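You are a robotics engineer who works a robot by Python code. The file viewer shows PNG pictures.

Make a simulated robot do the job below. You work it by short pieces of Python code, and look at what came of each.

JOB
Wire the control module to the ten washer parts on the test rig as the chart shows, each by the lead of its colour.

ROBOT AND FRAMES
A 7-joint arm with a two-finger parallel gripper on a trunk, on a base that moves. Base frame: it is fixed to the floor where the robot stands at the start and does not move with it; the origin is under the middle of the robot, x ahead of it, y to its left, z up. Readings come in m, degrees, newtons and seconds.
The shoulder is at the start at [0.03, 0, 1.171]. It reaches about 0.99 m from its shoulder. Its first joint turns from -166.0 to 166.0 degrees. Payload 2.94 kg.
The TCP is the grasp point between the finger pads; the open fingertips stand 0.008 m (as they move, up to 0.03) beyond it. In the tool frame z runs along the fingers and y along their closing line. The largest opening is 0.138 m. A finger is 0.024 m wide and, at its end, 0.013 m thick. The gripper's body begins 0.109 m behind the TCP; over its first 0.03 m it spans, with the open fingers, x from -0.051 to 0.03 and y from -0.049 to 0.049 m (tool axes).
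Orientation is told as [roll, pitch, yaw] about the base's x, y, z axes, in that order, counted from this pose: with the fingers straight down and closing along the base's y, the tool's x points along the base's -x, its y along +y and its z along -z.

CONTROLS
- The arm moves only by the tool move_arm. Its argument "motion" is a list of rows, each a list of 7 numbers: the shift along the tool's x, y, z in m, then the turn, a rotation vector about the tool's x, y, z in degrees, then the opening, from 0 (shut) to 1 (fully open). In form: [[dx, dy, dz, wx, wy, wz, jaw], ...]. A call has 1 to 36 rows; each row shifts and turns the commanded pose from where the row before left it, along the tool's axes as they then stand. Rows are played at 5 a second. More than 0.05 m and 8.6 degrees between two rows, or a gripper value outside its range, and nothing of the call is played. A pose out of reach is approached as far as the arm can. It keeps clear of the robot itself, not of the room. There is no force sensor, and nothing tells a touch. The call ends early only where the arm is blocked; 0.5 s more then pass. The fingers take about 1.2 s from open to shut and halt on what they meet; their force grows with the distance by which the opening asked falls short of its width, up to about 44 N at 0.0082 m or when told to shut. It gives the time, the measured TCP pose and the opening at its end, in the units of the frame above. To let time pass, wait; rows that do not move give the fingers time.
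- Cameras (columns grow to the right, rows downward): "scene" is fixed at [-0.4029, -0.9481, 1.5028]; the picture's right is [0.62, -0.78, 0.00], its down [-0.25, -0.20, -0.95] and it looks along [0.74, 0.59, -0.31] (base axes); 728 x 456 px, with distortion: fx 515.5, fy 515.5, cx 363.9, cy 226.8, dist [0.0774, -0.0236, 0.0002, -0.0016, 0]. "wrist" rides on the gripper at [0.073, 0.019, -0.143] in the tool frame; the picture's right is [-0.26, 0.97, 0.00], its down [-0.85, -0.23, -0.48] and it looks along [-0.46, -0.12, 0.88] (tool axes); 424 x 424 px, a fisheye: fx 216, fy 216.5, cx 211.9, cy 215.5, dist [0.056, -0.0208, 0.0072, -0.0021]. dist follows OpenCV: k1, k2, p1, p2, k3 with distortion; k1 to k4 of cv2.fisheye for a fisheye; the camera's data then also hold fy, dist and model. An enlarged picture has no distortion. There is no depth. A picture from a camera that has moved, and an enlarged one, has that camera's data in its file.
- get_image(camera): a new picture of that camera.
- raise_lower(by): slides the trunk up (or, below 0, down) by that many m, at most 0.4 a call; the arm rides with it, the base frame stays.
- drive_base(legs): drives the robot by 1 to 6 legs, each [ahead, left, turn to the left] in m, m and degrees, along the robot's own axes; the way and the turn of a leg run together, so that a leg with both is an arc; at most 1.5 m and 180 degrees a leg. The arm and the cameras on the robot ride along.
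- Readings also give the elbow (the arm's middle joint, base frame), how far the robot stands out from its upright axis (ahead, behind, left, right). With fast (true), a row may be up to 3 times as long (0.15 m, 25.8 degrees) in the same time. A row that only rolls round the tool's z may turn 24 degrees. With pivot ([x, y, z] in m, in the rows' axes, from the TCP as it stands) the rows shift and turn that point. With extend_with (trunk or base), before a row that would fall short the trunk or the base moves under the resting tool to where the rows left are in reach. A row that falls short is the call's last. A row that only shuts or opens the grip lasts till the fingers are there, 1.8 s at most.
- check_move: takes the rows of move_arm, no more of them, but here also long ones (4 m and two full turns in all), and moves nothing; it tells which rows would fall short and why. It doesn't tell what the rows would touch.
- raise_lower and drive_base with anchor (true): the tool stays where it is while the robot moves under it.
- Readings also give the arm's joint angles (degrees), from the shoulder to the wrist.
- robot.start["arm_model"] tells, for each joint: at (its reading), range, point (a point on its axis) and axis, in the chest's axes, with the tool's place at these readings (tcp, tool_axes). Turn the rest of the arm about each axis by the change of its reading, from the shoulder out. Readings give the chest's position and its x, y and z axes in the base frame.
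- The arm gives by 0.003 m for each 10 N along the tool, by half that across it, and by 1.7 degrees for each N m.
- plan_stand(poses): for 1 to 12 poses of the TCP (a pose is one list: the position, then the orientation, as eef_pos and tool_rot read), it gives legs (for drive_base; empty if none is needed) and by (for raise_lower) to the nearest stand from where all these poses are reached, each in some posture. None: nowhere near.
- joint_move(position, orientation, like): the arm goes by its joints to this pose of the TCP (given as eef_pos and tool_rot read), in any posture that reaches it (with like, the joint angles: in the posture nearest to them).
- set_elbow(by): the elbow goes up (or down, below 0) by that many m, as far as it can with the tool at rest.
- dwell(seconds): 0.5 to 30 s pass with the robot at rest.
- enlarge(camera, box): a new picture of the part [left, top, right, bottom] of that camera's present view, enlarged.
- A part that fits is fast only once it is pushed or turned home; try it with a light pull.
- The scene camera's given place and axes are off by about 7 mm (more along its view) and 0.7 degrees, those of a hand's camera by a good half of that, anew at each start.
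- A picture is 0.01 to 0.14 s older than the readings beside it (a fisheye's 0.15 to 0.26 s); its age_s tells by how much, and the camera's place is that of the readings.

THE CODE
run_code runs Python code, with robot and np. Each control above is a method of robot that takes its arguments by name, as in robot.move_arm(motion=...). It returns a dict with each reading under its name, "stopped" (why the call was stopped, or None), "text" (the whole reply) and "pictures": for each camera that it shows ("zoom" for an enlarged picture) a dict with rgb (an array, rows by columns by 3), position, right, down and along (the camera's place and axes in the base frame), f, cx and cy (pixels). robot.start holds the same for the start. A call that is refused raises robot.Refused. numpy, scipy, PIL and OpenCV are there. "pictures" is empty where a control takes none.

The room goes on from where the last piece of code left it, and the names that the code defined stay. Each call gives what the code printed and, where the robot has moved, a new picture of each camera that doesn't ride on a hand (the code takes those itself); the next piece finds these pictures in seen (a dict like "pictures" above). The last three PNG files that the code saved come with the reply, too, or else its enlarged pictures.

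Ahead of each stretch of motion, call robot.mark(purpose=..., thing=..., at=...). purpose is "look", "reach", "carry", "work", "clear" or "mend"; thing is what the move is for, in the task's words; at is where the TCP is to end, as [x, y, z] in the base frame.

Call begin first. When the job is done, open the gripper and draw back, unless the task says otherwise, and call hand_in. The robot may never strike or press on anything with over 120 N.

Request:
begin()

```text
The code runs in /workdir/runs/start0.
time: 0.0
eef_pos: [0.3485, -0.0924, 1.3646]
tool_rot: [0.3, 1.8, -0.1]
opening: 0.1379
joint angles: [-9.8, -5.2, -23.2, 83.2, -2.1, 103.5, -13.6]
elbow: [0.0283, -0.0125, 1.5339]
trunk travel left (down, up): [-0.391, 0.063]
robot x, y, heading: [0.0061, -0.0006, -0.0]
stands out: [0.405, 0.283, 0.283, 0.283]
chest position: [0.0008, -0.0016, 1.1701]
chest axes: [[1.0, 0.0, 0.0], [0.0, 1.0, 0.0], [0.0, 0.0, 1.0]]
at 0 s; pictures: scene
```

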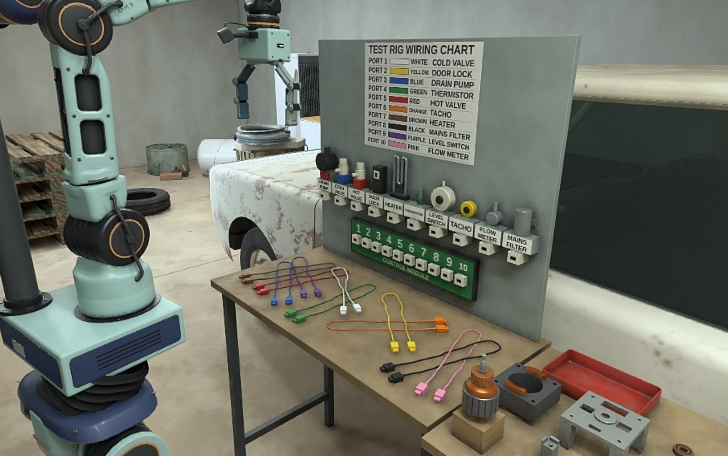

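```python
from PIL import Image
import cv2, json
print({k:v for k,v in robot.start.items() if k not in('pictures',)})
r=robot.enlarge(camera="scene",box=[350,30,500,180]); Image.fromarray(r['pictures']['zoom']['rgb']).save('a.png')
print({k:v for k,v in r['pictures']['zoom'].items() if k!='rgb'}, r['pictures']['zoom']['rgb'].shape)
r=robot.enlarge(camera="scene",box=[305,140,545,310]); Image.fromarray(r['pictures']['zoom']['rgb']).save('b.png')
r=robot.get_image(camera="wrist"); Image.fromarray(r['pictures']['wrist']['rgb']).save('c.png')
print({k:v for k,v in r['pictures']['wrist'].items() if k!='rgb'})
```

```text
{'stopped': None, 'text': 'time: 0.0\neef_pos: [0.3485, -0.0924, 1.3646]\ntool_rot: [0.3, 1.8, -0.1]\nopening: 0.1379\njoint angles: [-9.8, -5.2, -23.2, 83.2, -2.1, 103.5, -13.6]\nelbow: [0.0283, -0.0125, 1.5339]\ntrunk travel left (down, up): [-0.391, 0.063]\nrobot x, y, heading: [0.0061, -0.0006, -0.0]\nstands out: [0.405, 0.283, 0.283, 0.283]\nchest position: [0.0008, -0.0016, 1.1701]\nchest axes: [[1.0, 0.0, 0.0], [0.0, 1.0, 0.0], [0.0, 0.0, 1.0]]', 'time': 0.0, 'eef_pos': [0.3485, -0.0924, 1.3646], 'tool_rot': [0.3, 1.8, -0.1], 'opening': 0.1379, 'joint angles': [-9.8, -5.2, -23.2, 83.2, -2.1, 103.5, -13.6], 'elbow': [0.0283, -0.0125, 1.5339], 'trunk travel left (down, up)': [-0.391, 0.063], 'robot x, y, heading': [0.0061, -0.0006, -0.0], 'stands out': [0.405, 0.283, 0.283, 0.283], 'chest position': [0.0008, -0.0016, 1.1701], 'chest axes': [[1.0, 0.0, 0.0], [0.0, 1.0, 0.0], [0.0, 0.0, 1.0]], 'arm_model': {'at': [-9.82, -5.15, -23.18, 83.18, -2.08, 103.51, -13.6], 'range': [[-164.0, 164.0], [-84.0, 118.0], [-147.0, 147.0], [2.0, 147.0], [-164.0, 164.0], [-115.0, 115.0], [-172.0, 172.0]], 'point': [[0.03, 0.0, -0.14], [0.03, 0.0, 0.0], [0.0205, -0.0017, 0.1076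], [0.0313, -0.0134, 0.3614], [0.131, -0.039, 0.4173], [0.3576, -0.0942, 0.4649], [0.3552, -0.0936, 0.3949]], 'axis': [[0.0, 0.0, -1.0], [-0.1706, 0.9853, 0.0], [-0.0885, -0.0153, 0.996], [0.2295, 0.9727, 0.0353], [0.9519, -0.2318, 0.2001], [0.2367, 0.9716, -0.0002], [-0.0333, 0.0079, -0.9994]], 'slides': [False, False, False, False, False, False, False], 'tcp': [0.3485, -0.092, 0.1931], 'tool_axes': [[-0.9994, 0.0014, 0.0333], [0.0017, 1.0, 0.0078], [-0.0333, 0.0079, -0.9994]]}}
{'position': array([-0.4029, -0.9481,  1.5028]), 'right': array([ 0.6208, -0.7839,  0.    ]), 'down': array([-0.2467, -0.1954, -0.9492]), 'along': array([ 0.7441,  0.5893, -0.3147]), 'f': 1577.8, 'cx': 177.8, 'cy': 595.9, 'age_s': 0.117} (453, 728, 3)
{'position': array([ 0.2805, -0.0746,  1.5095]), 'right': array([ 0.263 ,  0.9648, -0.0023]), 'down': array([ 0.8642, -0.2345,  0.4453]), 'along': array([ 0.4291, -0.1191, -0.8954]), 'f': 216.0, 'cx': 211.9, 'cy': 215.5, 'fy': 216.5, 'dist': array([ 0.056 , -0.0208,  0.0072, -0.0021]), 'model': 'fisheye', 'age_s': 0.197}
at 0 s; pictures: a.png, b.png, c.png
```

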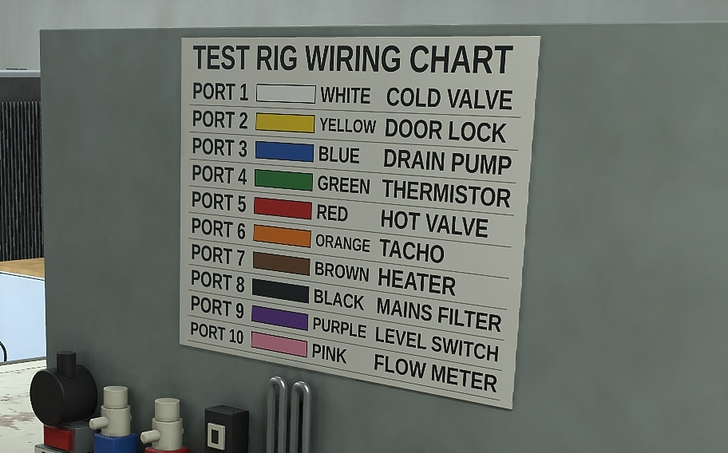

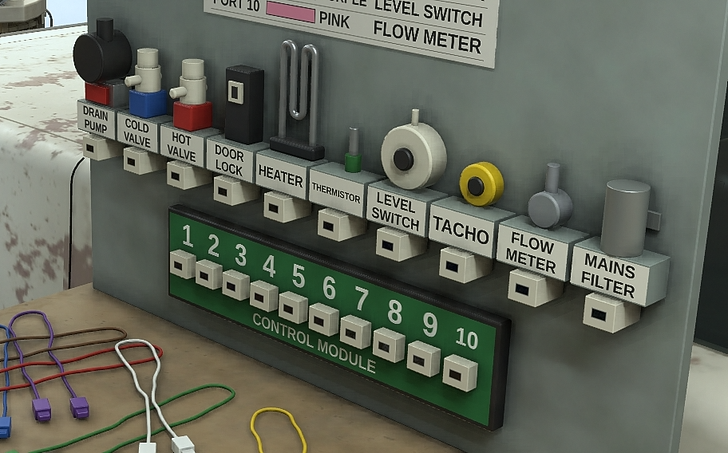

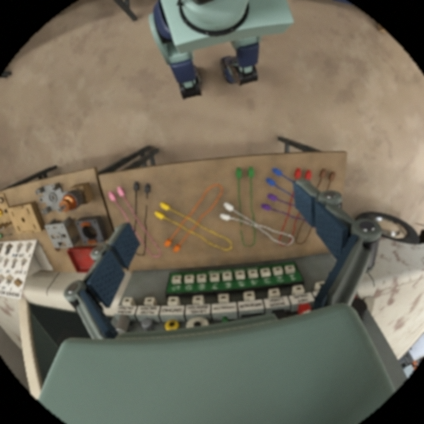

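```python
def Z(cam,box,name=None):
    r=robot.enlarge(camera=cam,box=box); p=r['pictures']['zoom']
    if name: Image.fromarray(p['rgb']).save(name)
    return p
z1=Z("scene",[230,245,380,340],'a.png')
z2=Z("scene",[320,285,510,410],'b.png')
z3=Z("scene",[420,220,540,300],'c.png')
for z in (z1,z2,z3): print({k:v for k,v in z.items() if k!='rgb'}, z['rgb'].shape)
```

```text
{'position': array([-0.4029, -0.9481,  1.5028]), 'right': array([ 0.6208, -0.7839,  0.    ]), 'down': array([-0.2467, -0.1954, -0.9492]), 'along': array([ 0.7441,  0.5893, -0.3147]), 'f': 2467.3, 'cx': 643.8, 'cy': -86.6, 'age_s': 0.117} (453, 728, 3)
{'position': array([-0.4029, -0.9481,  1.5028]), 'right': array([ 0.6208, -0.7839,  0.    ]), 'down': array([-0.2467, -0.1954, -0.9492]), 'along': array([ 0.7441,  0.5893, -0.3147]), 'f': 1891.1, 'cx': 177.8, 'cy': -212.1, 'age_s': 0.117} (453, 728, 3)
{'position': array([-0.4029, -0.9481,  1.5028]), 'right': array([ 0.6208, -0.7839,  0.    ]), 'down': array([-0.2467, -0.1954, -0.9492]), 'along': array([ 0.7441,  0.5893, -0.3147]), 'f': 2926.6, 'cx': -291.5, 'cy': 38.5, 'age_s': 0.117} (453, 728, 3)
at 0 s; pictures: a.png, b.png, c.png
```

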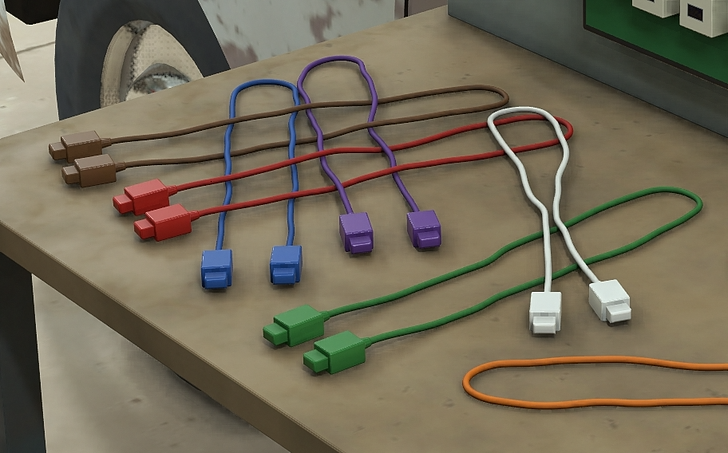

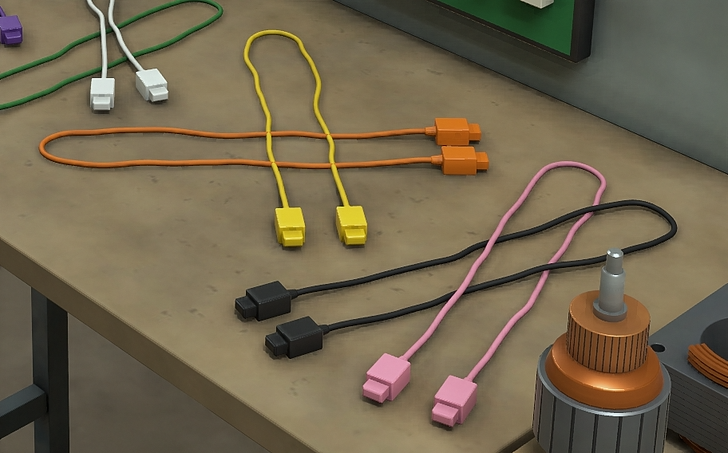

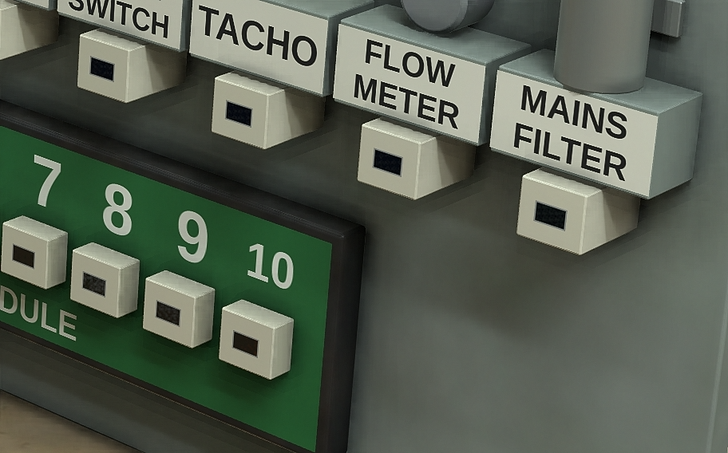

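```python
w1=Z("wrist",[200,150,350,270],'a.png')
w2=Z("wrist",[90,160,240,280],'b.png')
w3=Z("wrist",[105,250,335,340],'c.png')
for z in (w1,w2,w3): print({k:v for k,v in z.items() if k!='rgb'}, z['rgb'].shape)
```

```text
{'position': array([ 0.2805, -0.0746,  1.5095]), 'right': array([ 0.263 ,  0.9648, -0.0023]), 'down': array([ 0.8642, -0.2345,  0.4453]), 'along': array([ 0.4291, -0.1191, -0.8954]), 'f': 526.8, 'cx': 29.6, 'cy': 228.2, 'age_s': 0.197} (424, 424, 3)
{'position': array([ 0.2805, -0.0746,  1.5095]), 'right': array([ 0.263 ,  0.9648, -0.0023]), 'down': array([ 0.8642, -0.2345,  0.4453]), 'along': array([ 0.4291, -0.1191, -0.8954]), 'f': 547.9, 'cx': 350.3, 'cy': 198.4, 'age_s': 0.197} (424, 424, 3)
{'position': array([ 0.2805, -0.0746,  1.5095]), 'right': array([ 0.263 ,  0.9648, -0.0023]), 'down': array([ 0.8642, -0.2345,  0.4453]), 'along': array([ 0.4291, -0.1191, -0.8954]), 'f': 325.5, 'cx': 193.7, 'cy': 69.5, 'age_s': 0.197} (424, 424, 3)
at 0 s; pictures: a.png, b.png, c.png
```

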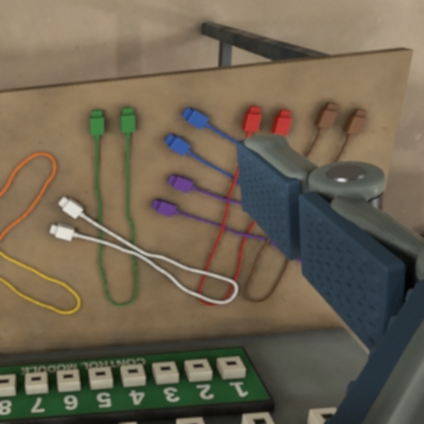

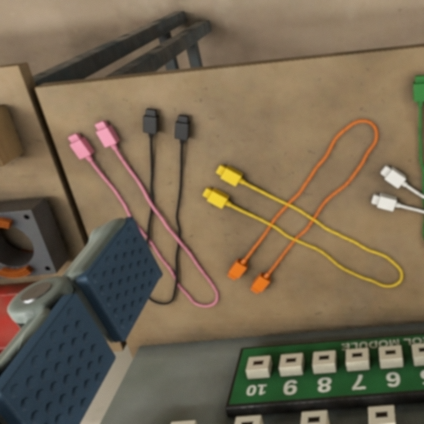

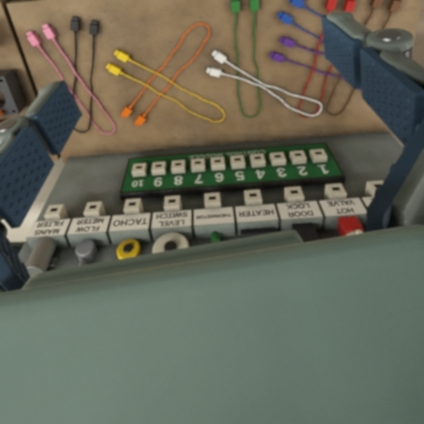

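```python
def ray(p,u,v):
    fy=p.get('fy',p['f'])
    x=(u-p['cx'])/p['f']; y=(v-p['cy'])/fy
    if 'dist' in p and p.get('dist') is not None:
        K=np.array([[p['f'],0,p['cx']],[0,fy,p['cy']],[0,0,1.]])
        if p.get('model')=='fisheye':
            td=np.hypot(x,y); k=p['dist']; th=td
            for _ in range(20): th=td/(1+k[0]*th**2+k[1]*th**4+k[2]*th**6+k[3]*th**8)
            s=np.sin(th)/max(td,1e-9)
            d=x*s*np.array(p['right'])+y*s*np.array(p['down'])+np.cos(th)*np.array(p['along'])
            return np.array(p['position']),d/np.linalg.norm(d)
        x,y=cv2.undistortPoints(np.array([[[u,v]]],float),K,np.array(p['dist']))[0,0]
    d=x*np.array(p['right'])+y*np.array(p['down'])+np.array(p['along'])
    return np.array(p['position']),d/np.linalg.norm(d)
def tri(*rs):
    A=np.zeros((3,3));b=np.zeros(3)
    for o,d in rs:
        M=np.eye(3)-np.outer(d,d);A+=M;b+=M@o
    X=np.linalg.solve(A,b)
    return X,[np.linalg.norm(np.cross(X-o,d)) for o,d in rs]
def onz(r,z): o,d=r; return o+d*(z-o[2])/d[2]
np.set_printoptions(precision=4,suppress=True,linewidth=150)
zb=Z("scene",[305,140,545,310])
for n,a,b in [('green1',(z1,297,322),(w1,128,118)),('green2',(z1,337,349),(w1,97,120)),('white1',(z1,545,305),(w1,71,208)),('white2',(z1,609,297),(w1,63,233)),('brown',(z1,78,143),(w1,356,121)),('pink',(z2,388,372),(w2,108,133)),('pink2',(z2,455,396),(w2,81,146)),('orange',(z2,452,128),(w2,261,284)),('yel',(z2,289,220),(w2,230,176)),('port10',(z3,245,342),(w2,258,366)),('port1',(zb,180,266),(w1,232,367)),('port7',(z3,24,256),(w2,358,358)),('mains',(z3,550,215),(w3,54,211)),('level',(z3,102,68),(w3,172,201)),('hot',(zb,175,177),(w3,336,191))]:
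    print(n,tri(ray(*a),ray(*b)))
```

```text
green1 (array([0.4818, 0.0038, 0.8284]), [np.float64(0.004307156537399777), np.float64(0.004307156537399757)])
green2 (array([ 0.4743, -0.0359,  0.8274]), [np.float64(0.004035255636359245), np.float64(0.004035255636359281)])
white1 (array([ 0.5857, -0.0971,  0.8308]), [np.float64(0.005124475922729216), np.float64(0.005124475922729146)])
white2 (array([ 0.6216, -0.1171,  0.8285]), [np.float64(0.005862227759537653), np.float64(0.0058622277595375555)])
brown (array([0.5584, 0.2879, 0.8373]), [np.float64(0.006816485989133972), np.float64(0.006816485989134152)])
pink (array([ 0.4314, -0.4506,  0.8174]), [np.float64(0.0027631472834861452), np.float64(0.002763147283486298)])
pink2 (array([ 0.4381, -0.4935,  0.8169]), [np.float64(0.0037235127771134717), np.float64(0.0037235127771134855)])
orange (array([ 0.7092, -0.3315,  0.8236]), [np.float64(0.004389143277213363), np.float64(0.004389143277213573)])
yel (array([ 0.5283, -0.3122,  0.8242]), [np.float64(0.005029469945464987), np.float64(0.005029469945464972)])
port10 (array([ 0.7806, -0.3463,  0.9193]), [np.float64(0.004096701267999084), np.float64(0.004096701267999028)])
port1 (array([0.8423, 0.0689, 0.9271]), [np.float64(0.004044554152305509), np.float64(0.004044554152305568)])
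port7 (array([ 0.8023, -0.2059,  0.9207]), [np.float64(0.003854868324968102), np.float64(0.0038548683249680377)])
mains (array([ 0.7473, -0.5032,  1.0338]), [np.float64(0.0022880974390876007), np.float64(0.002288097439087577)])
level (array([ 0.7806, -0.2573,  1.0383]), [np.float64(0.0007017938730051962), np.float64(0.0007017938730051655)])
hot (array([0.8254, 0.0629, 1.0465]), [np.float64(0.003442674411756692), np.float64(0.003442674411756827)])
at 0 s; pictures: 011_zoom.png
```

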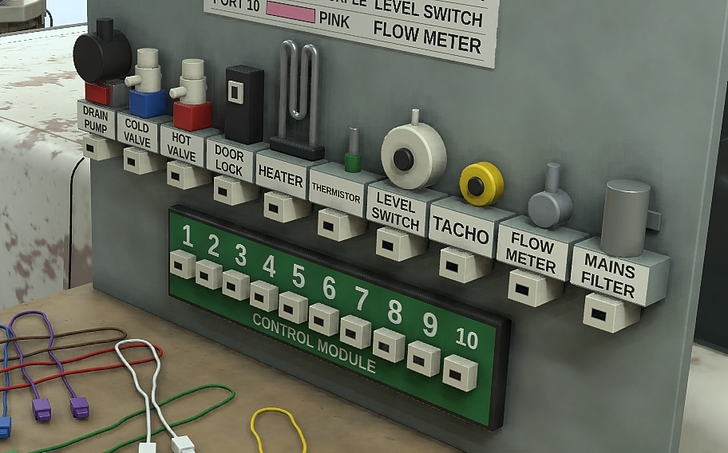

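```python
za=Z("scene",[375,345,475,408],'a.png')
zb2=Z("scene",[235,250,345,318],'b.png')
zc=Z("scene",[345,225,445,290],'c.png')
for z in (za,zb2,zc): print({k:v for k,v in z.items() if k in('f','cx','cy')}, z['rgb'].shape)
```

```text
{'f': 3758.0, 'cx': -79.0, 'cy': -855.7} (453, 728, 3)
{'f': 3431.6, 'cx': 853.0, 'cy': -152.8} (453, 728, 3)
{'f': 3600.6, 'cx': 146.9, 'cy': 12.8} (453, 728, 3)
at 0 s; pictures: a.png, b.png, c.png
```

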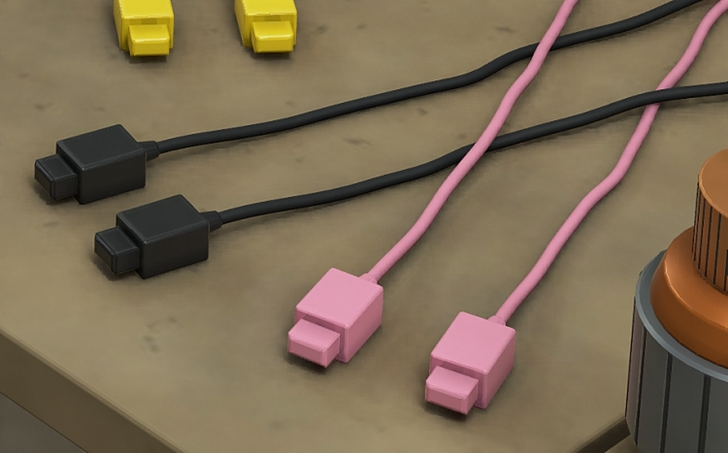

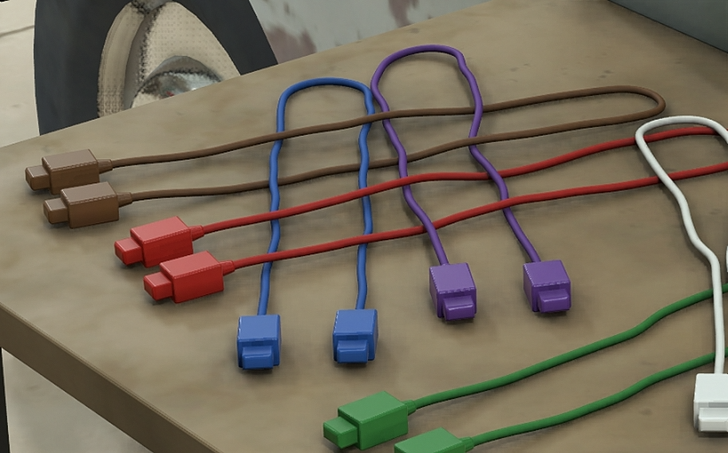

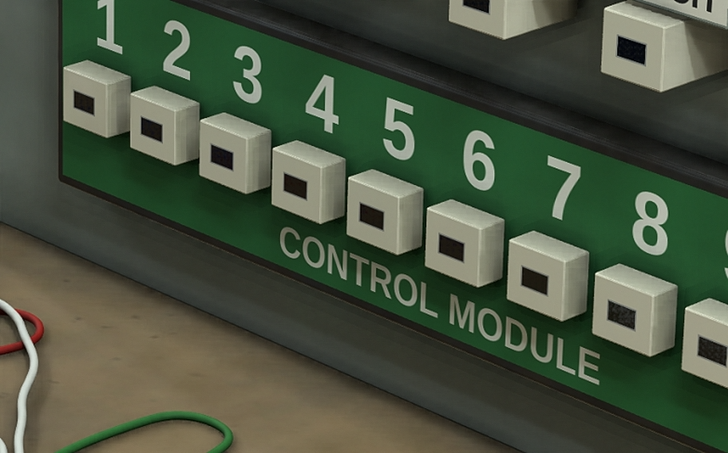

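```python
from scipy.spatial.transform import Rotation as Rot
from scipy.optimize import least_squares
from scipy import ndimage as ndi
SC=robot.get_image(camera="scene")['pictures']['scene']
def proj(p,X):
    X=np.atleast_2d(X)-np.array(p['position'])
    x=X@np.array(p['right']);y=X@np.array(p['down']);z=X@np.array(p['along'])
    fy=p.get('fy',p['f'])
    if p.get('model')=='fisheye':
        r=np.hypot(x,y);th=np.arctan2(r,z);k=p['dist']
        td=th*(1+k[0]*th**2+k[1]*th**4+k[2]*th**6+k[3]*th**8);s=td/np.maximum(r,1e-9)
        return np.c_[p['cx']+p['f']*x*s,p['cy']+fy*y*s]
    x=x/z;y=y/z
    if p.get('dist') is not None:
        k1,k2,p1,p2,k3=p['dist'];r2=x*x+y*y;q=1+k1*r2+k2*r2**2+k3*r2**3
        x,y=x*q+2*p1*x*y+p2*(r2+2*x*x),y*q+p1*(r2+2*y*y)+2*p2*x*y
    return np.c_[p['cx']+p['f']*x,p['cy']+fy*y]
def zoomat(cam,base,X,w):
    u,v=proj(base,X)[0]; H,W=base['rgb'].shape[:2]; h=w*H/W
    l=min(max(u-w/2,0),W-w); t=min(max(v-h/2,0),H-h)
    return Z(cam,[int(l),int(t),int(l+w),int(t+h)])
upx=[(90,148),(131,162),(175,177),(222,192),(272,209),(327,227),(386,247),(449,268),(521,290),(598,315)]
lox=[(179,265),(204,274),(231,285),(259,296),(288,308),(319,321),(351,334),(384,347),(419,361),(455,375)]
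def holequad(z,uv):
    g=z['rgb'].astype(float).mean(2); u,v=int(uv[0]),int(uv[1])
    lab,n=ndi.label(g<85)
    win=lab[v-6:v+7,u-6:u+7]; l=np.bincount(win[win>0]).argmax()
    m=ndi.binary_fill_holes(lab==l)
    ys,xs=np.nonzero(m)
    return np.array([xs.mean(),ys.mean()]),m.sum(),(xs.min(),xs.max(),ys.min(),ys.max())
HS={};tiles=[]
for row,L in (('U',upx),('P',lox)):
    for i,uv in enumerate(L):
        o,d=ray(zb,*uv); X=o+d*1.5
        z=zoomat('scene',SC,X,110); uv2=proj(z,X)[0]
        c,a,bb=holequad(z,uv2); HS[row+str(i+1)]=(z,c); print(row,i+1,c,a,bb,z['f'])
        t=z['rgb'][int(c[1])-45:int(c[1])+45,int(c[0])-45:int(c[0])+55]; tiles.append(cv2.resize(t,None,fx=2,fy=2,interpolation=cv2.INTER_CUBIC))
Image.fromarray(np.vstack([np.hstack(tiles[i*5:i*5+5]) for i in range(4)])).save('a.png')
```

```text
U 1 [368.5616 227.2935] 276 (np.int64(360), np.int64(377), np.int64(217), np.int64(237)) 3391.7
U 2 [365.375  227.4865] 296 (np.int64(356), np.int64(374), np.int64(217), np.int64(238)) 3387.8
U 3 [368.4895 230.3213] 333 (np.int64(359), np.int64(378), np.int64(219), np.int64(241)) 3391.7
U 4 [366.9917 229.1405] 363 (np.int64(357), np.int64(377), np.int64(218), np.int64(240)) 3387.8
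U 5 [374.0122 230.5693] 411 (np.int64(363), np.int64(385), np.int64(219), np.int64(242)) 3387.8
U 6 [371.0678 228.5646] 457 (np.int64(359), np.int64(383), np.int64(216), np.int64(241)) 3387.8
U 7 [372.9406 223.7604] 505 (np.int64(360), np.int64(386), np.int64(211), np.int64(237)) 3387.8
U 8 [374.6034 226.4017] 580 (np.int64(360), np.int64(389), np.int64(213), np.int64(240)) 3434.1
U 9 [371.2693 227.3731] 646 (np.int64(355), np.int64(387), np.int64(213), np.int64(242)) 3391.7
U 10 [371.579  230.1117] 734 (np.int64(354), np.int64(389), np.int64(215), np.int64(245)) 3399.6
P 1 [362.9572 234.273 ] 304 (np.int64(353), np.int64(372), np.int64(223), np.int64(245)) 3391.7
P 2 [367.4081 233.0654] 321 (np.int64(358), np.int64(377), np.int64(222), np.int64(244)) 3391.7
P 3 [367.8152 232.8475] 341 (np.int64(358), np.int64(378), np.int64(221), np.int64(244)) 3391.7
P 4 [364.5849 233.9057] 371 (np.int64(354), np.int64(375), np.int64(222), np.int64(246)) 3391.7
P 5 [370.7139 232.7835] 388 (np.int64(360), np.int64(382), np.int64(221), np.int64(245)) 3414.1
P 6 [367.2729 233.0894] 414 (np.int64(356), np.int64(379), np.int64(221), np.int64(246)) 3391.7
P 7 [367.0499 231.0091] 441 (np.int64(355), np.int64(379), np.int64(218), np.int64(244)) 3391.7
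P 8 [370.4357 230.756 ] 459 (np.int64(358), np.int64(383), np.int64(218), np.int64(244)) 3391.7
P 9 [364.4303 232.0881] 488 (np.int64(351), np.int64(378), np.int64(219), np.int64(246)) 3391.7
P 10 [369.4031 228.0672] 521 (np.int64(355), np.int64(383), np.int64(214), np.int64(242)) 3395.7
at 0 s; pictures: a.png
```

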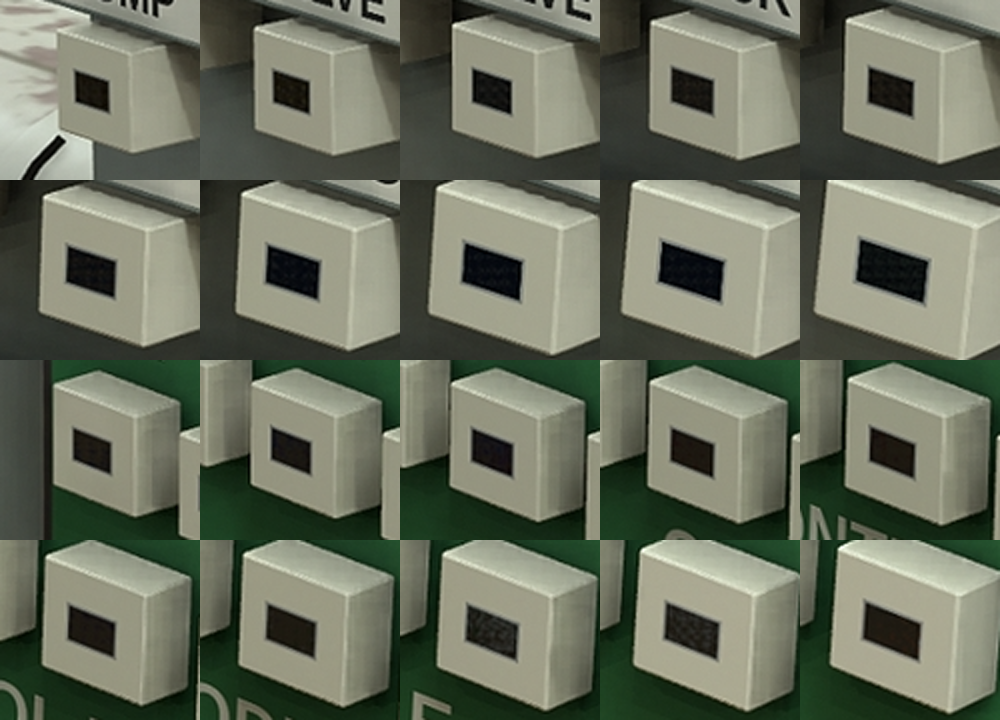

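```python
def Rz(a): c,s=np.cos(a),np.sin(a); return np.array([[c,-s,0],[s,c,0],[0,0,1.]])
def Ry(a): c,s=np.cos(a),np.sin(a); return np.array([[c,0,s],[0,1,0],[-s,0,c]])
def Rx(a): c,s=np.cos(a),np.sin(a); return np.array([[1,0,0],[0,c,-s],[0,s,c]])
rad=np.radians;deg=np.degrees
# manual corner fit for dims; plug frame: x toward nose, origin body centre
obs={'pink1':[((-1,-1,1,0),(333,267)),((-1,1,1,0),(383,288)),((1,1,1,0),(346,330)),((1,-1,1,0),(295,308)),((1,1,-1,0),(346,363)),((-1,1,-1,0),(382,323)),((1,-1,1,1),(288,335)),((1,1,1,1),(326,351)),((1,1,-1,1),(326,368)),((1,-1,-1,1),(289,352))],
'black1':[((-1,-1,1,0),(121,124)),((-1,1,1,0),(146,151)),((1,1,1,0),(80,169)),((1,-1,1,0),(56,142)),((1,1,-1,0),(81,204)),((-1,1,-1,0),(145,186)),((1,-1,1,1),(34,161)),((1,1,1,1),(51,181)),((1,1,-1,1),(52,199)),((1,-1,-1,1),(35,179))]}
def res(q):
    L,W,H,l,w,h=q[:6];out=[]
    for k,(n,o) in enumerate(obs.items()):
        x,y,a=q[6+3*k:9+3*k]
        for s,uv in o:
            P=np.array([L/2+l,s[1]*w/2,s[2]*h/2]) if s[3] else np.array(s[:3])*[L/2,W/2,H/2]
            out+=list(proj(za,Rz(a)@P+[x,y,0.815])[0]-uv)
    return out
s=least_squares(res,[.028,.022,.016,.012,.014,.008,.43,-.45,rad(200),.43,-.38,rad(170)])
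print(s.x,deg(s.x[[8,11]]),np.abs(s.fun).max())
t=za['rgb'][100:430,20:530]; Image.fromarray(cv2.resize(t,None,fx=2,fy=2,interpolation=cv2.INTER_CUBIC)).save('a.png')
zg=Z("scene",[215,10,325,130],'b.png');print({k:v for k,v in zg.items() if k in('f','cx','cy')})
```

```text
[ 0.0237  0.0171  0.0126  0.0088  0.0125  0.0062  0.4265 -0.4512  3.2275  0.4467 -0.3485  2.6834] [184.921  153.7478] 2.1599236660351835
{'f': 1979.5, 'cx': 720.3, 'cy': 821.7}
at 0 s; pictures: a.png, b.png
```

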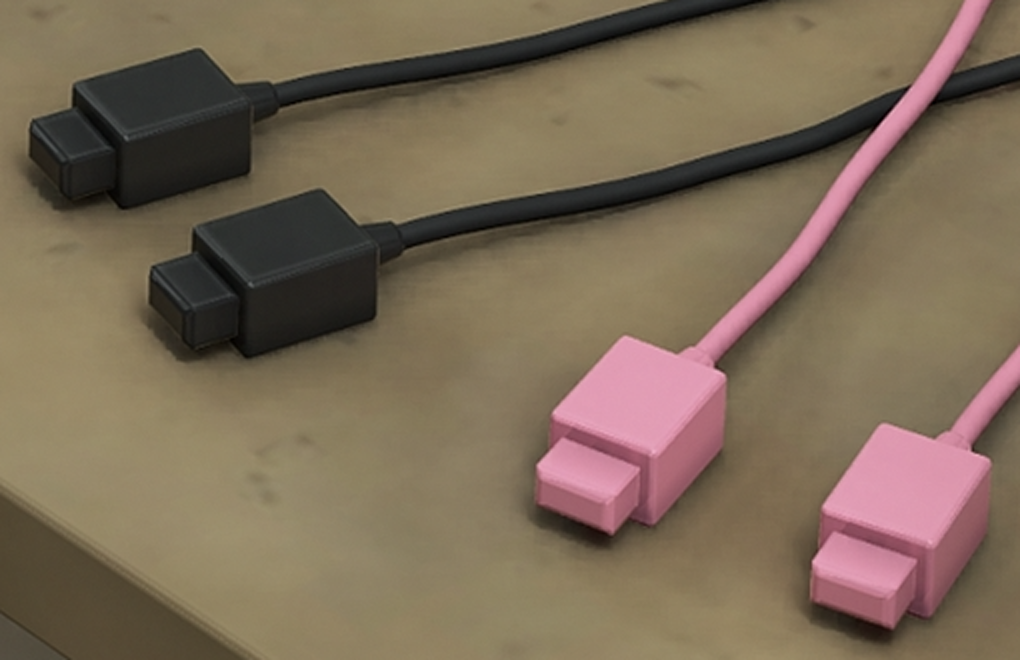

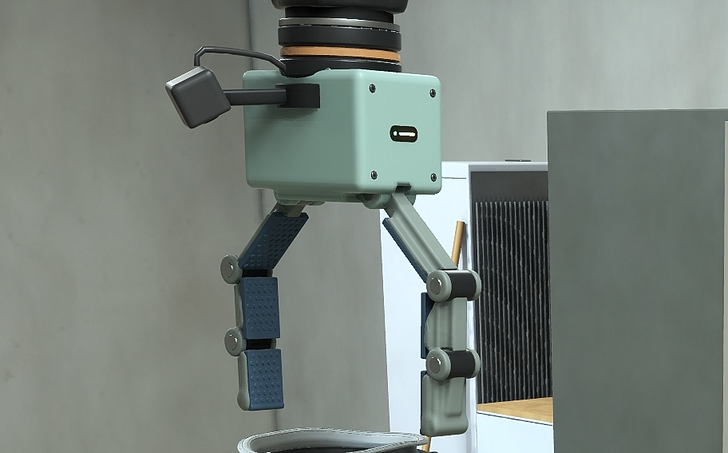

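```python
import itertools
def boxedges(c,h,n=5,trim=0.18):
    P=[];T=[];N1=[];N2=[]
    for ax in range(3):
        a,b=[i for i in range(3) if i!=ax]
        for sa in(-1,1):
            for sb in(-1,1):
                m=max(2,int(round(n*h[ax]/0.008)))
                for t in np.linspace(-1+2*trim,1-2*trim,m):
                    p=np.zeros(3);p[ax]=t*h[ax];p[a]=sa*h[a];p[b]=sb*h[b]
                    P.append(p+c);T.append(np.eye(3)[ax]);N1.append(np.eye(3)[a]*sa);N2.append(np.eye(3)[b]*sb)
    return [np.array(x) for x in(P,T,N1,N2)]
def hitbox(P,o,c,h):
    d=o-P
    with np.errstate(divide='ignore',invalid='ignore'):
        t1=(c-h-P)/d;t2=(c+h-P)/d
    tn=np.minimum(t1,t2).max(1);tf=np.maximum(t1,t2).min(1)
    return (tf>np.maximum(tn,0))&(tn<1)
DIM=np.array([.024,.0175,.013,.009,.0125,.0065])
def plugboxes(D=None):
    L,W,H,l,w,h=DIM if D is None else D
    return [(np.zeros(3),np.array([L,W,H])/2),(np.array([L/2+l/2,0,0]),np.array([l,w,h])/2)]
def modelpts(boxes,n=5,ref=None):
    out=[[],[],[],[]]
    for k,(c,h) in enumerate(boxes):
        h0=h if ref is None else ref[k][1]
        e=boxedges(np.zeros(3),h0,n); e[0]=e[0]*h/h0+c
        for i in range(4): out[i].append(e[i])
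    return [np.vstack(x) for x in out]
def visible(M,boxes,R,t,pic,occ=()):
    P,T,N1,N2=M; o=R.T@(np.array(pic['position'])-t); d=o-P; d/=np.linalg.norm(d,axis=1)[:,None]
    f1=(N1*d).sum(1);f2=(N2*d).sum(1)
    v=(np.maximum(f1,f2)>0.05); sil=(np.minimum(f1,f2)<0.0)
    for c,h in boxes: v&=~hitbox(P,o,c,h-0.0002)
    for (Ro,to,h) in occ:
        v&=~hitbox((P@R.T+t-to)@Ro,Ro.T@(np.array(pic['position'])-to),np.zeros(3),h)
    return v,sil
def search(pic,uv,nrm,Rr,sig=1.0):
    key='_s%g'%sig
    if key not in pic: pic[key]=cv2.GaussianBlur(np.sqrt(pic['rgb'].astype(np.float32)+8)*16,(0,0),sig)
    im=pic[key]; s=np.arange(-Rr-1,Rr+1.01,0.5)
    pts=(uv[:,None,:]+s[None,:,None]*nrm[:,None,:]).astype(np.float32)
    pr=cv2.remap(im,pts[...,0],pts[...,1],cv2.INTER_LINEAR,borderMode=cv2.BORDER_REPLICATE)
    g=np.linalg.norm(pr[:,2:]-pr[:,:-2],axis=2); s=s[1:-1]
    gw=g*np.exp(-0.5*(s/(Rr*0.9))**2); i=np.clip(gw[:,1:-1].argmax(1)+1,1,len(s)-2); r=np.arange(len(i))
    a,b,c=g[r,i-1],g[r,i],g[r,i+1]; den=a-2*b+c
    off=np.where(den<-1e-6,np.clip(0.5*(a-c)/np.minimum(den,-1e-6),-1,1),0)
    return s[i]+0.5*off,b
def matches(pic,M,boxes,R,t,Rr,occ=(),sig=1.0,silonly=False):
    v,sil=visible(M,boxes,R,t,pic,occ)
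    if silonly: v&=sil
    idx=np.nonzero(v)[0]; X=M[0][idx]@R.T+t
    uv=proj(pic,X);tg=proj(pic,X+M[1][idx]@R.T*1e-4)-uv;tg/=np.linalg.norm(tg,axis=1)[:,None]+1e-12;nr=np.c_[-tg[:,1],tg[:,0]]
    H,W=pic['rgb'].shape[:2]; ok=(uv[:,0]>3)&(uv[:,0]<W-4)&(uv[:,1]>3)&(uv[:,1]<H-4)
    idx,uv,nr=idx[ok],uv[ok],nr[ok]
    s,g=search(pic,uv,nr,Rr,sig); w=np.clip(g/10,0,1)*np.where(sil[idx],1,0.5)
    return idx,uv+nr*s[:,None],nr,w
def drawmodel(pic,boxes,R,t,half=60,sc=3,occ=(),col=(0,255,255)):
    c=proj(pic,t)[0]; A=np.array([[sc,0,half*sc-c[0]*sc],[0,sc,half*sc-c[1]*sc]])
    im=cv2.warpAffine(pic['rgb'],A,(2*half*sc,2*half*sc),flags=cv2.INTER_CUBIC)
    M=modelpts(boxes,8); v,_=visible(M,boxes,R,t,pic,occ)
    for u in proj(pic,M[0][v]@R.T+t):
        q=A@[u[0],u[1],1]; cv2.circle(im,(int(round(q[0])),int(round(q[1]))),1,col,-1)
    return im
def fitflat(pic,x,y,a,zc,Rs=(8,5,3,2,2)):
    B=plugboxes();M=modelpts(B);q=np.array([x,y,a])
    for Rr in Rs:
        idx,tg,nr,w=matches(pic,M,B,Rz(q[2]),np.r_[q[:2],zc],Rr)
        f=lambda q:((proj(pic,M[0][idx]@Rz(q[2]).T+np.r_[q[:2],zc])-tg)*nr).sum(1)*w
        s=least_squares(f,q,loss='soft_l1',f_scale=0.7,x_scale=[.001,.001,.05]);q=s.x
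    idx,tg,nr,w=matches(pic,M,B,Rz(q[2]),np.r_[q[:2],zc],2)
    e=((proj(pic,M[0][idx]@Rz(q[2]).T+np.r_[q[:2],zc])-tg)*nr).sum(1)
    return q,float((w*np.exp(-e**2/2)).mean())
# body centre px, nose tip px
init={'brown1':(z1,(82,146),(54,153)),'brown2':(z1,(96,170),(68,177)),'red1':(z1,(146,196),(119,205)),'red2':(z1,(168,221),(141,230)),
'blue1':(z1,(217,268),(215,282)),'blue2':(z1,(286,264),(284,277)),'purple1':(z1,(356,231),(359,245)),'purple2':(z1,(424,228),(428,241)),
'green1':(z1,(299,325),(270,334)),'green2':(z1,(341,352),(311,362)),'white1':(z1,(546,311),(544,327)),'white2':(z1,(609,300),(620,315)),
'yellow1':(z2,(290,225),(293,241)),'yellow2':(z2,(351,223),(355,238)),'orange1':(z2,(452,131),(478,132)),'orange2':(z2,(459,160),(486,161)),
'black1':(z2,(269,300),(241,309)),'black2':(z2,(299,337),(271,346)),'pink1':(z2,(389,376),(373,394)),'pink2':(z2,(455,399),(441,417))}
ZC=0.815;PL={};PZ={};tiles=[]
for n,(z,a,b) in init.items():
    A=onz(ray(z,*a),ZC);Bn=onz(ray(z,*b),ZC);an=np.arctan2(*(Bn-A)[[1,0]])
    p=zoomat('scene',SC,A,100);PZ[n]=p
    best=max((fitflat(p,A[0],A[1],an+rad(da),ZC) for da in(-6,0,6)),key=lambda r:r[1]);q=best[0];PL[n]=q
    print(n,q[:2],round(deg(q[2]),1),round(best[1],2))
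    tiles.append(drawmodel(p,plugboxes(),Rz(q[2]),np.r_[q[:2],ZC],65,2))
Image.fromarray(np.vstack([np.hstack(tiles[i*5:i*5+5]) for i in range(4)])).save('a.png')
```

```text
brown1 [0.5831 0.3287] 157.2 0.5
brown2 [0.5621 0.2881] 151.7 0.52
red1 [0.5556 0.2289] 165.4 0.65
red2 [0.5384 0.188 ] 161.6 0.63
blue1 [0.5137 0.1145] -134.6 0.65
blue2 [0.5442 0.0851] -138.3 0.66
purple1 [0.6049 0.0844] -127.1 0.51
purple2 [0.6345 0.0534] -126.3 0.68
green1 [0.4928 0.0207] 168.9 0.65
green2 [ 0.4844 -0.0216] 167.7 0.64
white1 [ 0.5961 -0.082 ] -141.8 0.58
white2 [ 0.6307 -0.1029] -121.7 0.66
yellow1 [ 0.5289 -0.3072] -138.4 0.68
yellow2 [ 0.5567 -0.3388] -138.4 0.69
orange1 [ 0.7106 -0.3268] -53.3 0.55
orange2 [ 0.6769 -0.3525] -53.7 0.59
black1 [ 0.4467 -0.3485] 153.5 0.6
black2 [ 0.4268 -0.3864] 154.8 0.57
pink1 [ 0.4268 -0.4508] -174.3 0.6
pink2 [ 0.4327 -0.4932] -170.9 0.61
at 0 s; pictures: a.png
```

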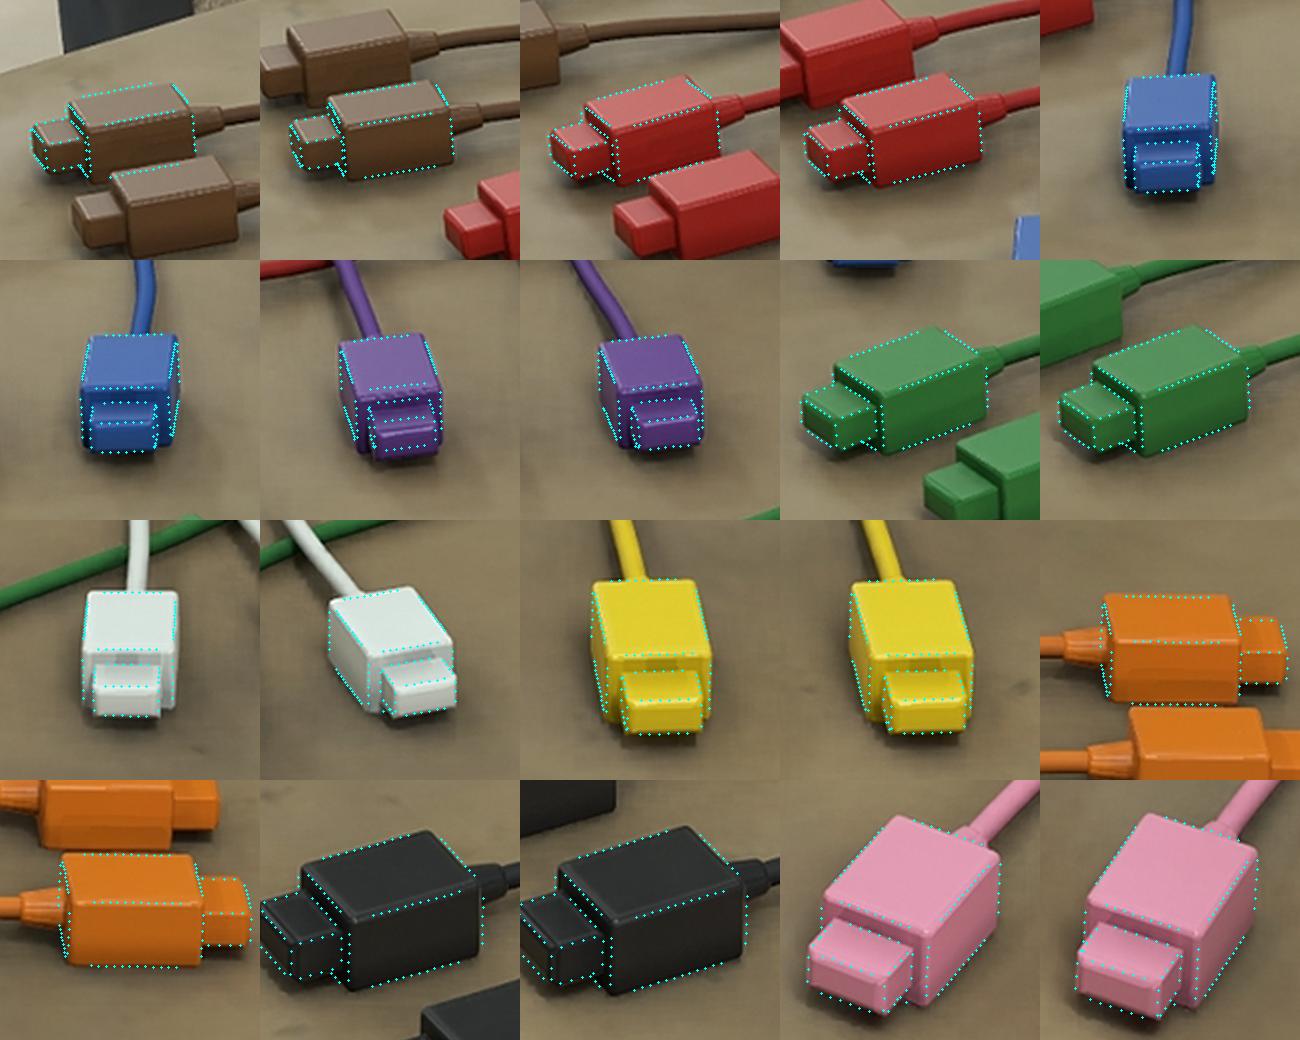

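```python
WR0=robot.get_image(camera="wrist"); W0=WR0['pictures']['wrist']
print({k:v for k,v in WR0.items() if k not in('pictures','text')})
wa=zoomat('wrist',W0,np.array([0.6,-0.09,0.82]),70); wb=zoomat('wrist',W0,np.array([0.81,-0.15,0.98]),70); wc=zoomat('wrist',W0,np.array([0.44,-0.42,0.82]),70)
Image.fromarray(np.hstack([wa['rgb'],wb['rgb'],wc['rgb']])).save('a.png')
print(wa['f'],wb['f'],wc['f'])
zp=Z("scene",[500,20,620,360],'b.png');print({k:v for k,v in zp.items() if k in('f','cx','cy')})
```

```text
{'stopped': None, 'taken': ''}
1274.2 1153.1 1095.8
{'f': 696.3, 'cx': 235.5, 'cy': 275.1}
at 0 s; pictures: a.png, b.png
```

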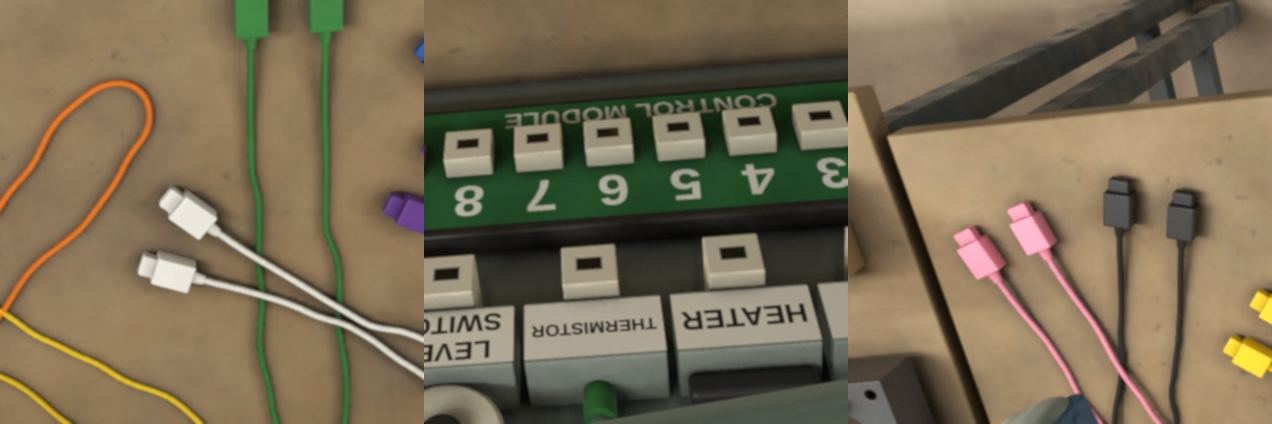

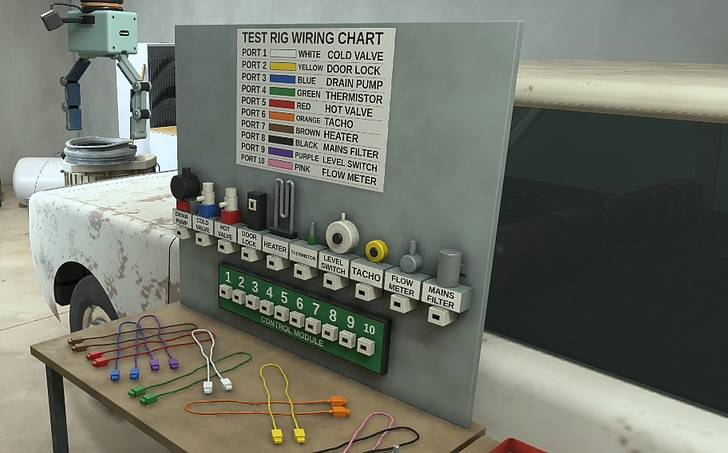

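```python
CAL={'scene':np.zeros(6),'wrist':np.zeros(6)}
def cor(p,cam,c=None):
    c=CAL[cam] if c is None else c
    p0=p.get('_nom',p)
    C=np.c_[p0['right'],p0['down'],p0['along']]; U,_,Vt=np.linalg.svd(C); C=U@Vt
    C2=C@Rot.from_rotvec(c[3:]).as_matrix(); q=dict(p); q['_nom']={k:p0[k] for k in('position','right','down','along')}
    q['position']=np.array(p0['position'])+C@c[:3]; q['right'],q['down'],q['along']=C2.T; return q
OBS=[]  # (cam, pic(light), name, uv, sigma, view id)
def light(p): return {k:v for k,v in p.items() if k!='rgb' and not k.startswith('_s')}
for n,(z,c) in HS.items(): OBS.append(('scene',light(z),n,c,0.4,'s'))
for n,q in PL.items(): OBS.append(('scene',light(PZ[n]),n,proj(PZ[n],np.r_[q[:2],ZC])[0],0.7,'s'))
tiles=[]
def gridfit(p,x,y,a,zc,span,step,das=(0,)):
    B=plugboxes();M=modelpts(B);best=[]
    for da in das:
      for dx in np.arange(-span,span+1e-6,step):
        for dy in np.arange(-span,span+1e-6,step):
            t=np.array([x+dx,y+dy,zc]);R=Rz(a+rad(da))
            idx,tg,nr,w=matches(p,M,B,R,t,2)
            e=((proj(p,M[0][idx]@R.T+t)-tg)*nr).sum(1); best.append(((w*np.exp(-e**2/4)).mean(),x+dx,y+dy,a+rad(da)))
    best.sort(reverse=True)
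    return max((fitflat(p,*b[1:],zc,Rs=(4,3,2,2)) for b in best[:4]),key=lambda r:r[1])
wpx={'green1':(w1,128,120),'green2':(w1,97,122),'white1':(w1,71,208),'white2':(w1,63,233),'brown1':(w1,356,122),'brown2':(w1,327,117),'red1':(w1,283,123),'red2':(w1,253,120),'blue1':(w1,197,119),'blue2':(w1,180,146),'purple1':(w1,183,184),'purple2':(w1,167,208),'pink1':(w2,108,135),'pink2':(w2,82,148),'black1':(w2,183,128),'black2':(w2,151,122),'yellow1':(w2,231,177),'yellow2':(w2,218,198),'orange1':(w2,261,284),'orange2':(w2,238,269)}
for n,(z,u,v) in wpx.items():
    X=onz(ray(z,u,v),ZC);p=zoomat('wrist',W0,X,60)
    q,sc=gridfit(p,X[0],X[1],PL[n][2],ZC,0.004,0.002)
    print(n,q[:2]-PL[n][:2],round(deg(q[2]-PL[n][2]),1),round(sc,2))
    OBS.append(('wrist',light(p),n,proj(p,np.r_[q[:2],ZC])[0],0.7,'w0'))
    tiles.append(drawmodel(p,plugboxes(),Rz(q[2]),np.r_[q[:2],ZC],42,3))
Image.fromarray(np.vstack([np.hstack(tiles[i*5:i*5+5]) for i in range(4)])).save('a.png')
```

```text
green1 [ 0.0022 -0.0199] 0.9 0.57
green2 [ 0.0031 -0.0181] 0.6 0.58
white1 [ 0.0016 -0.0168] -0.2 0.6
white2 [ 0.0015 -0.0159] 0.8 0.64
brown1 [-0.0057 -0.0357] -2.1 0.48
brown2 [-0.0032 -0.0318] 2.0 0.53
red1 [-0.0028 -0.0303] -4.2 0.67
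red2 [-0.0009 -0.0276] -0.2 0.65
blue1 [ 0.0007 -0.0237] -0.7 0.64
blue2 [ 0.0008 -0.0224] -0.6 0.62
purple1 [-0.0032 -0.0251] -1.4 0.54
purple2 [-0.0018 -0.0217] 0.4 0.58
pink1 [ 0.0115 -0.0055] -0.5 0.62
pink2 [ 0.0121 -0.0048] -0.1 0.66
black1 [ 0.0087 -0.008 ] 0.4 0.52
black2 [ 0.0096 -0.0069] 1.0 0.53
yellow1 [ 0.007  -0.0095] 0.4 0.68
yellow2 [ 0.0067 -0.0091] 0.4 0.68
orange1 [ 0.0039 -0.0091] 1.4 0.71
orange2 [ 0.0048 -0.0084] 1.5 0.69
at 0 s; pictures: a.png
```

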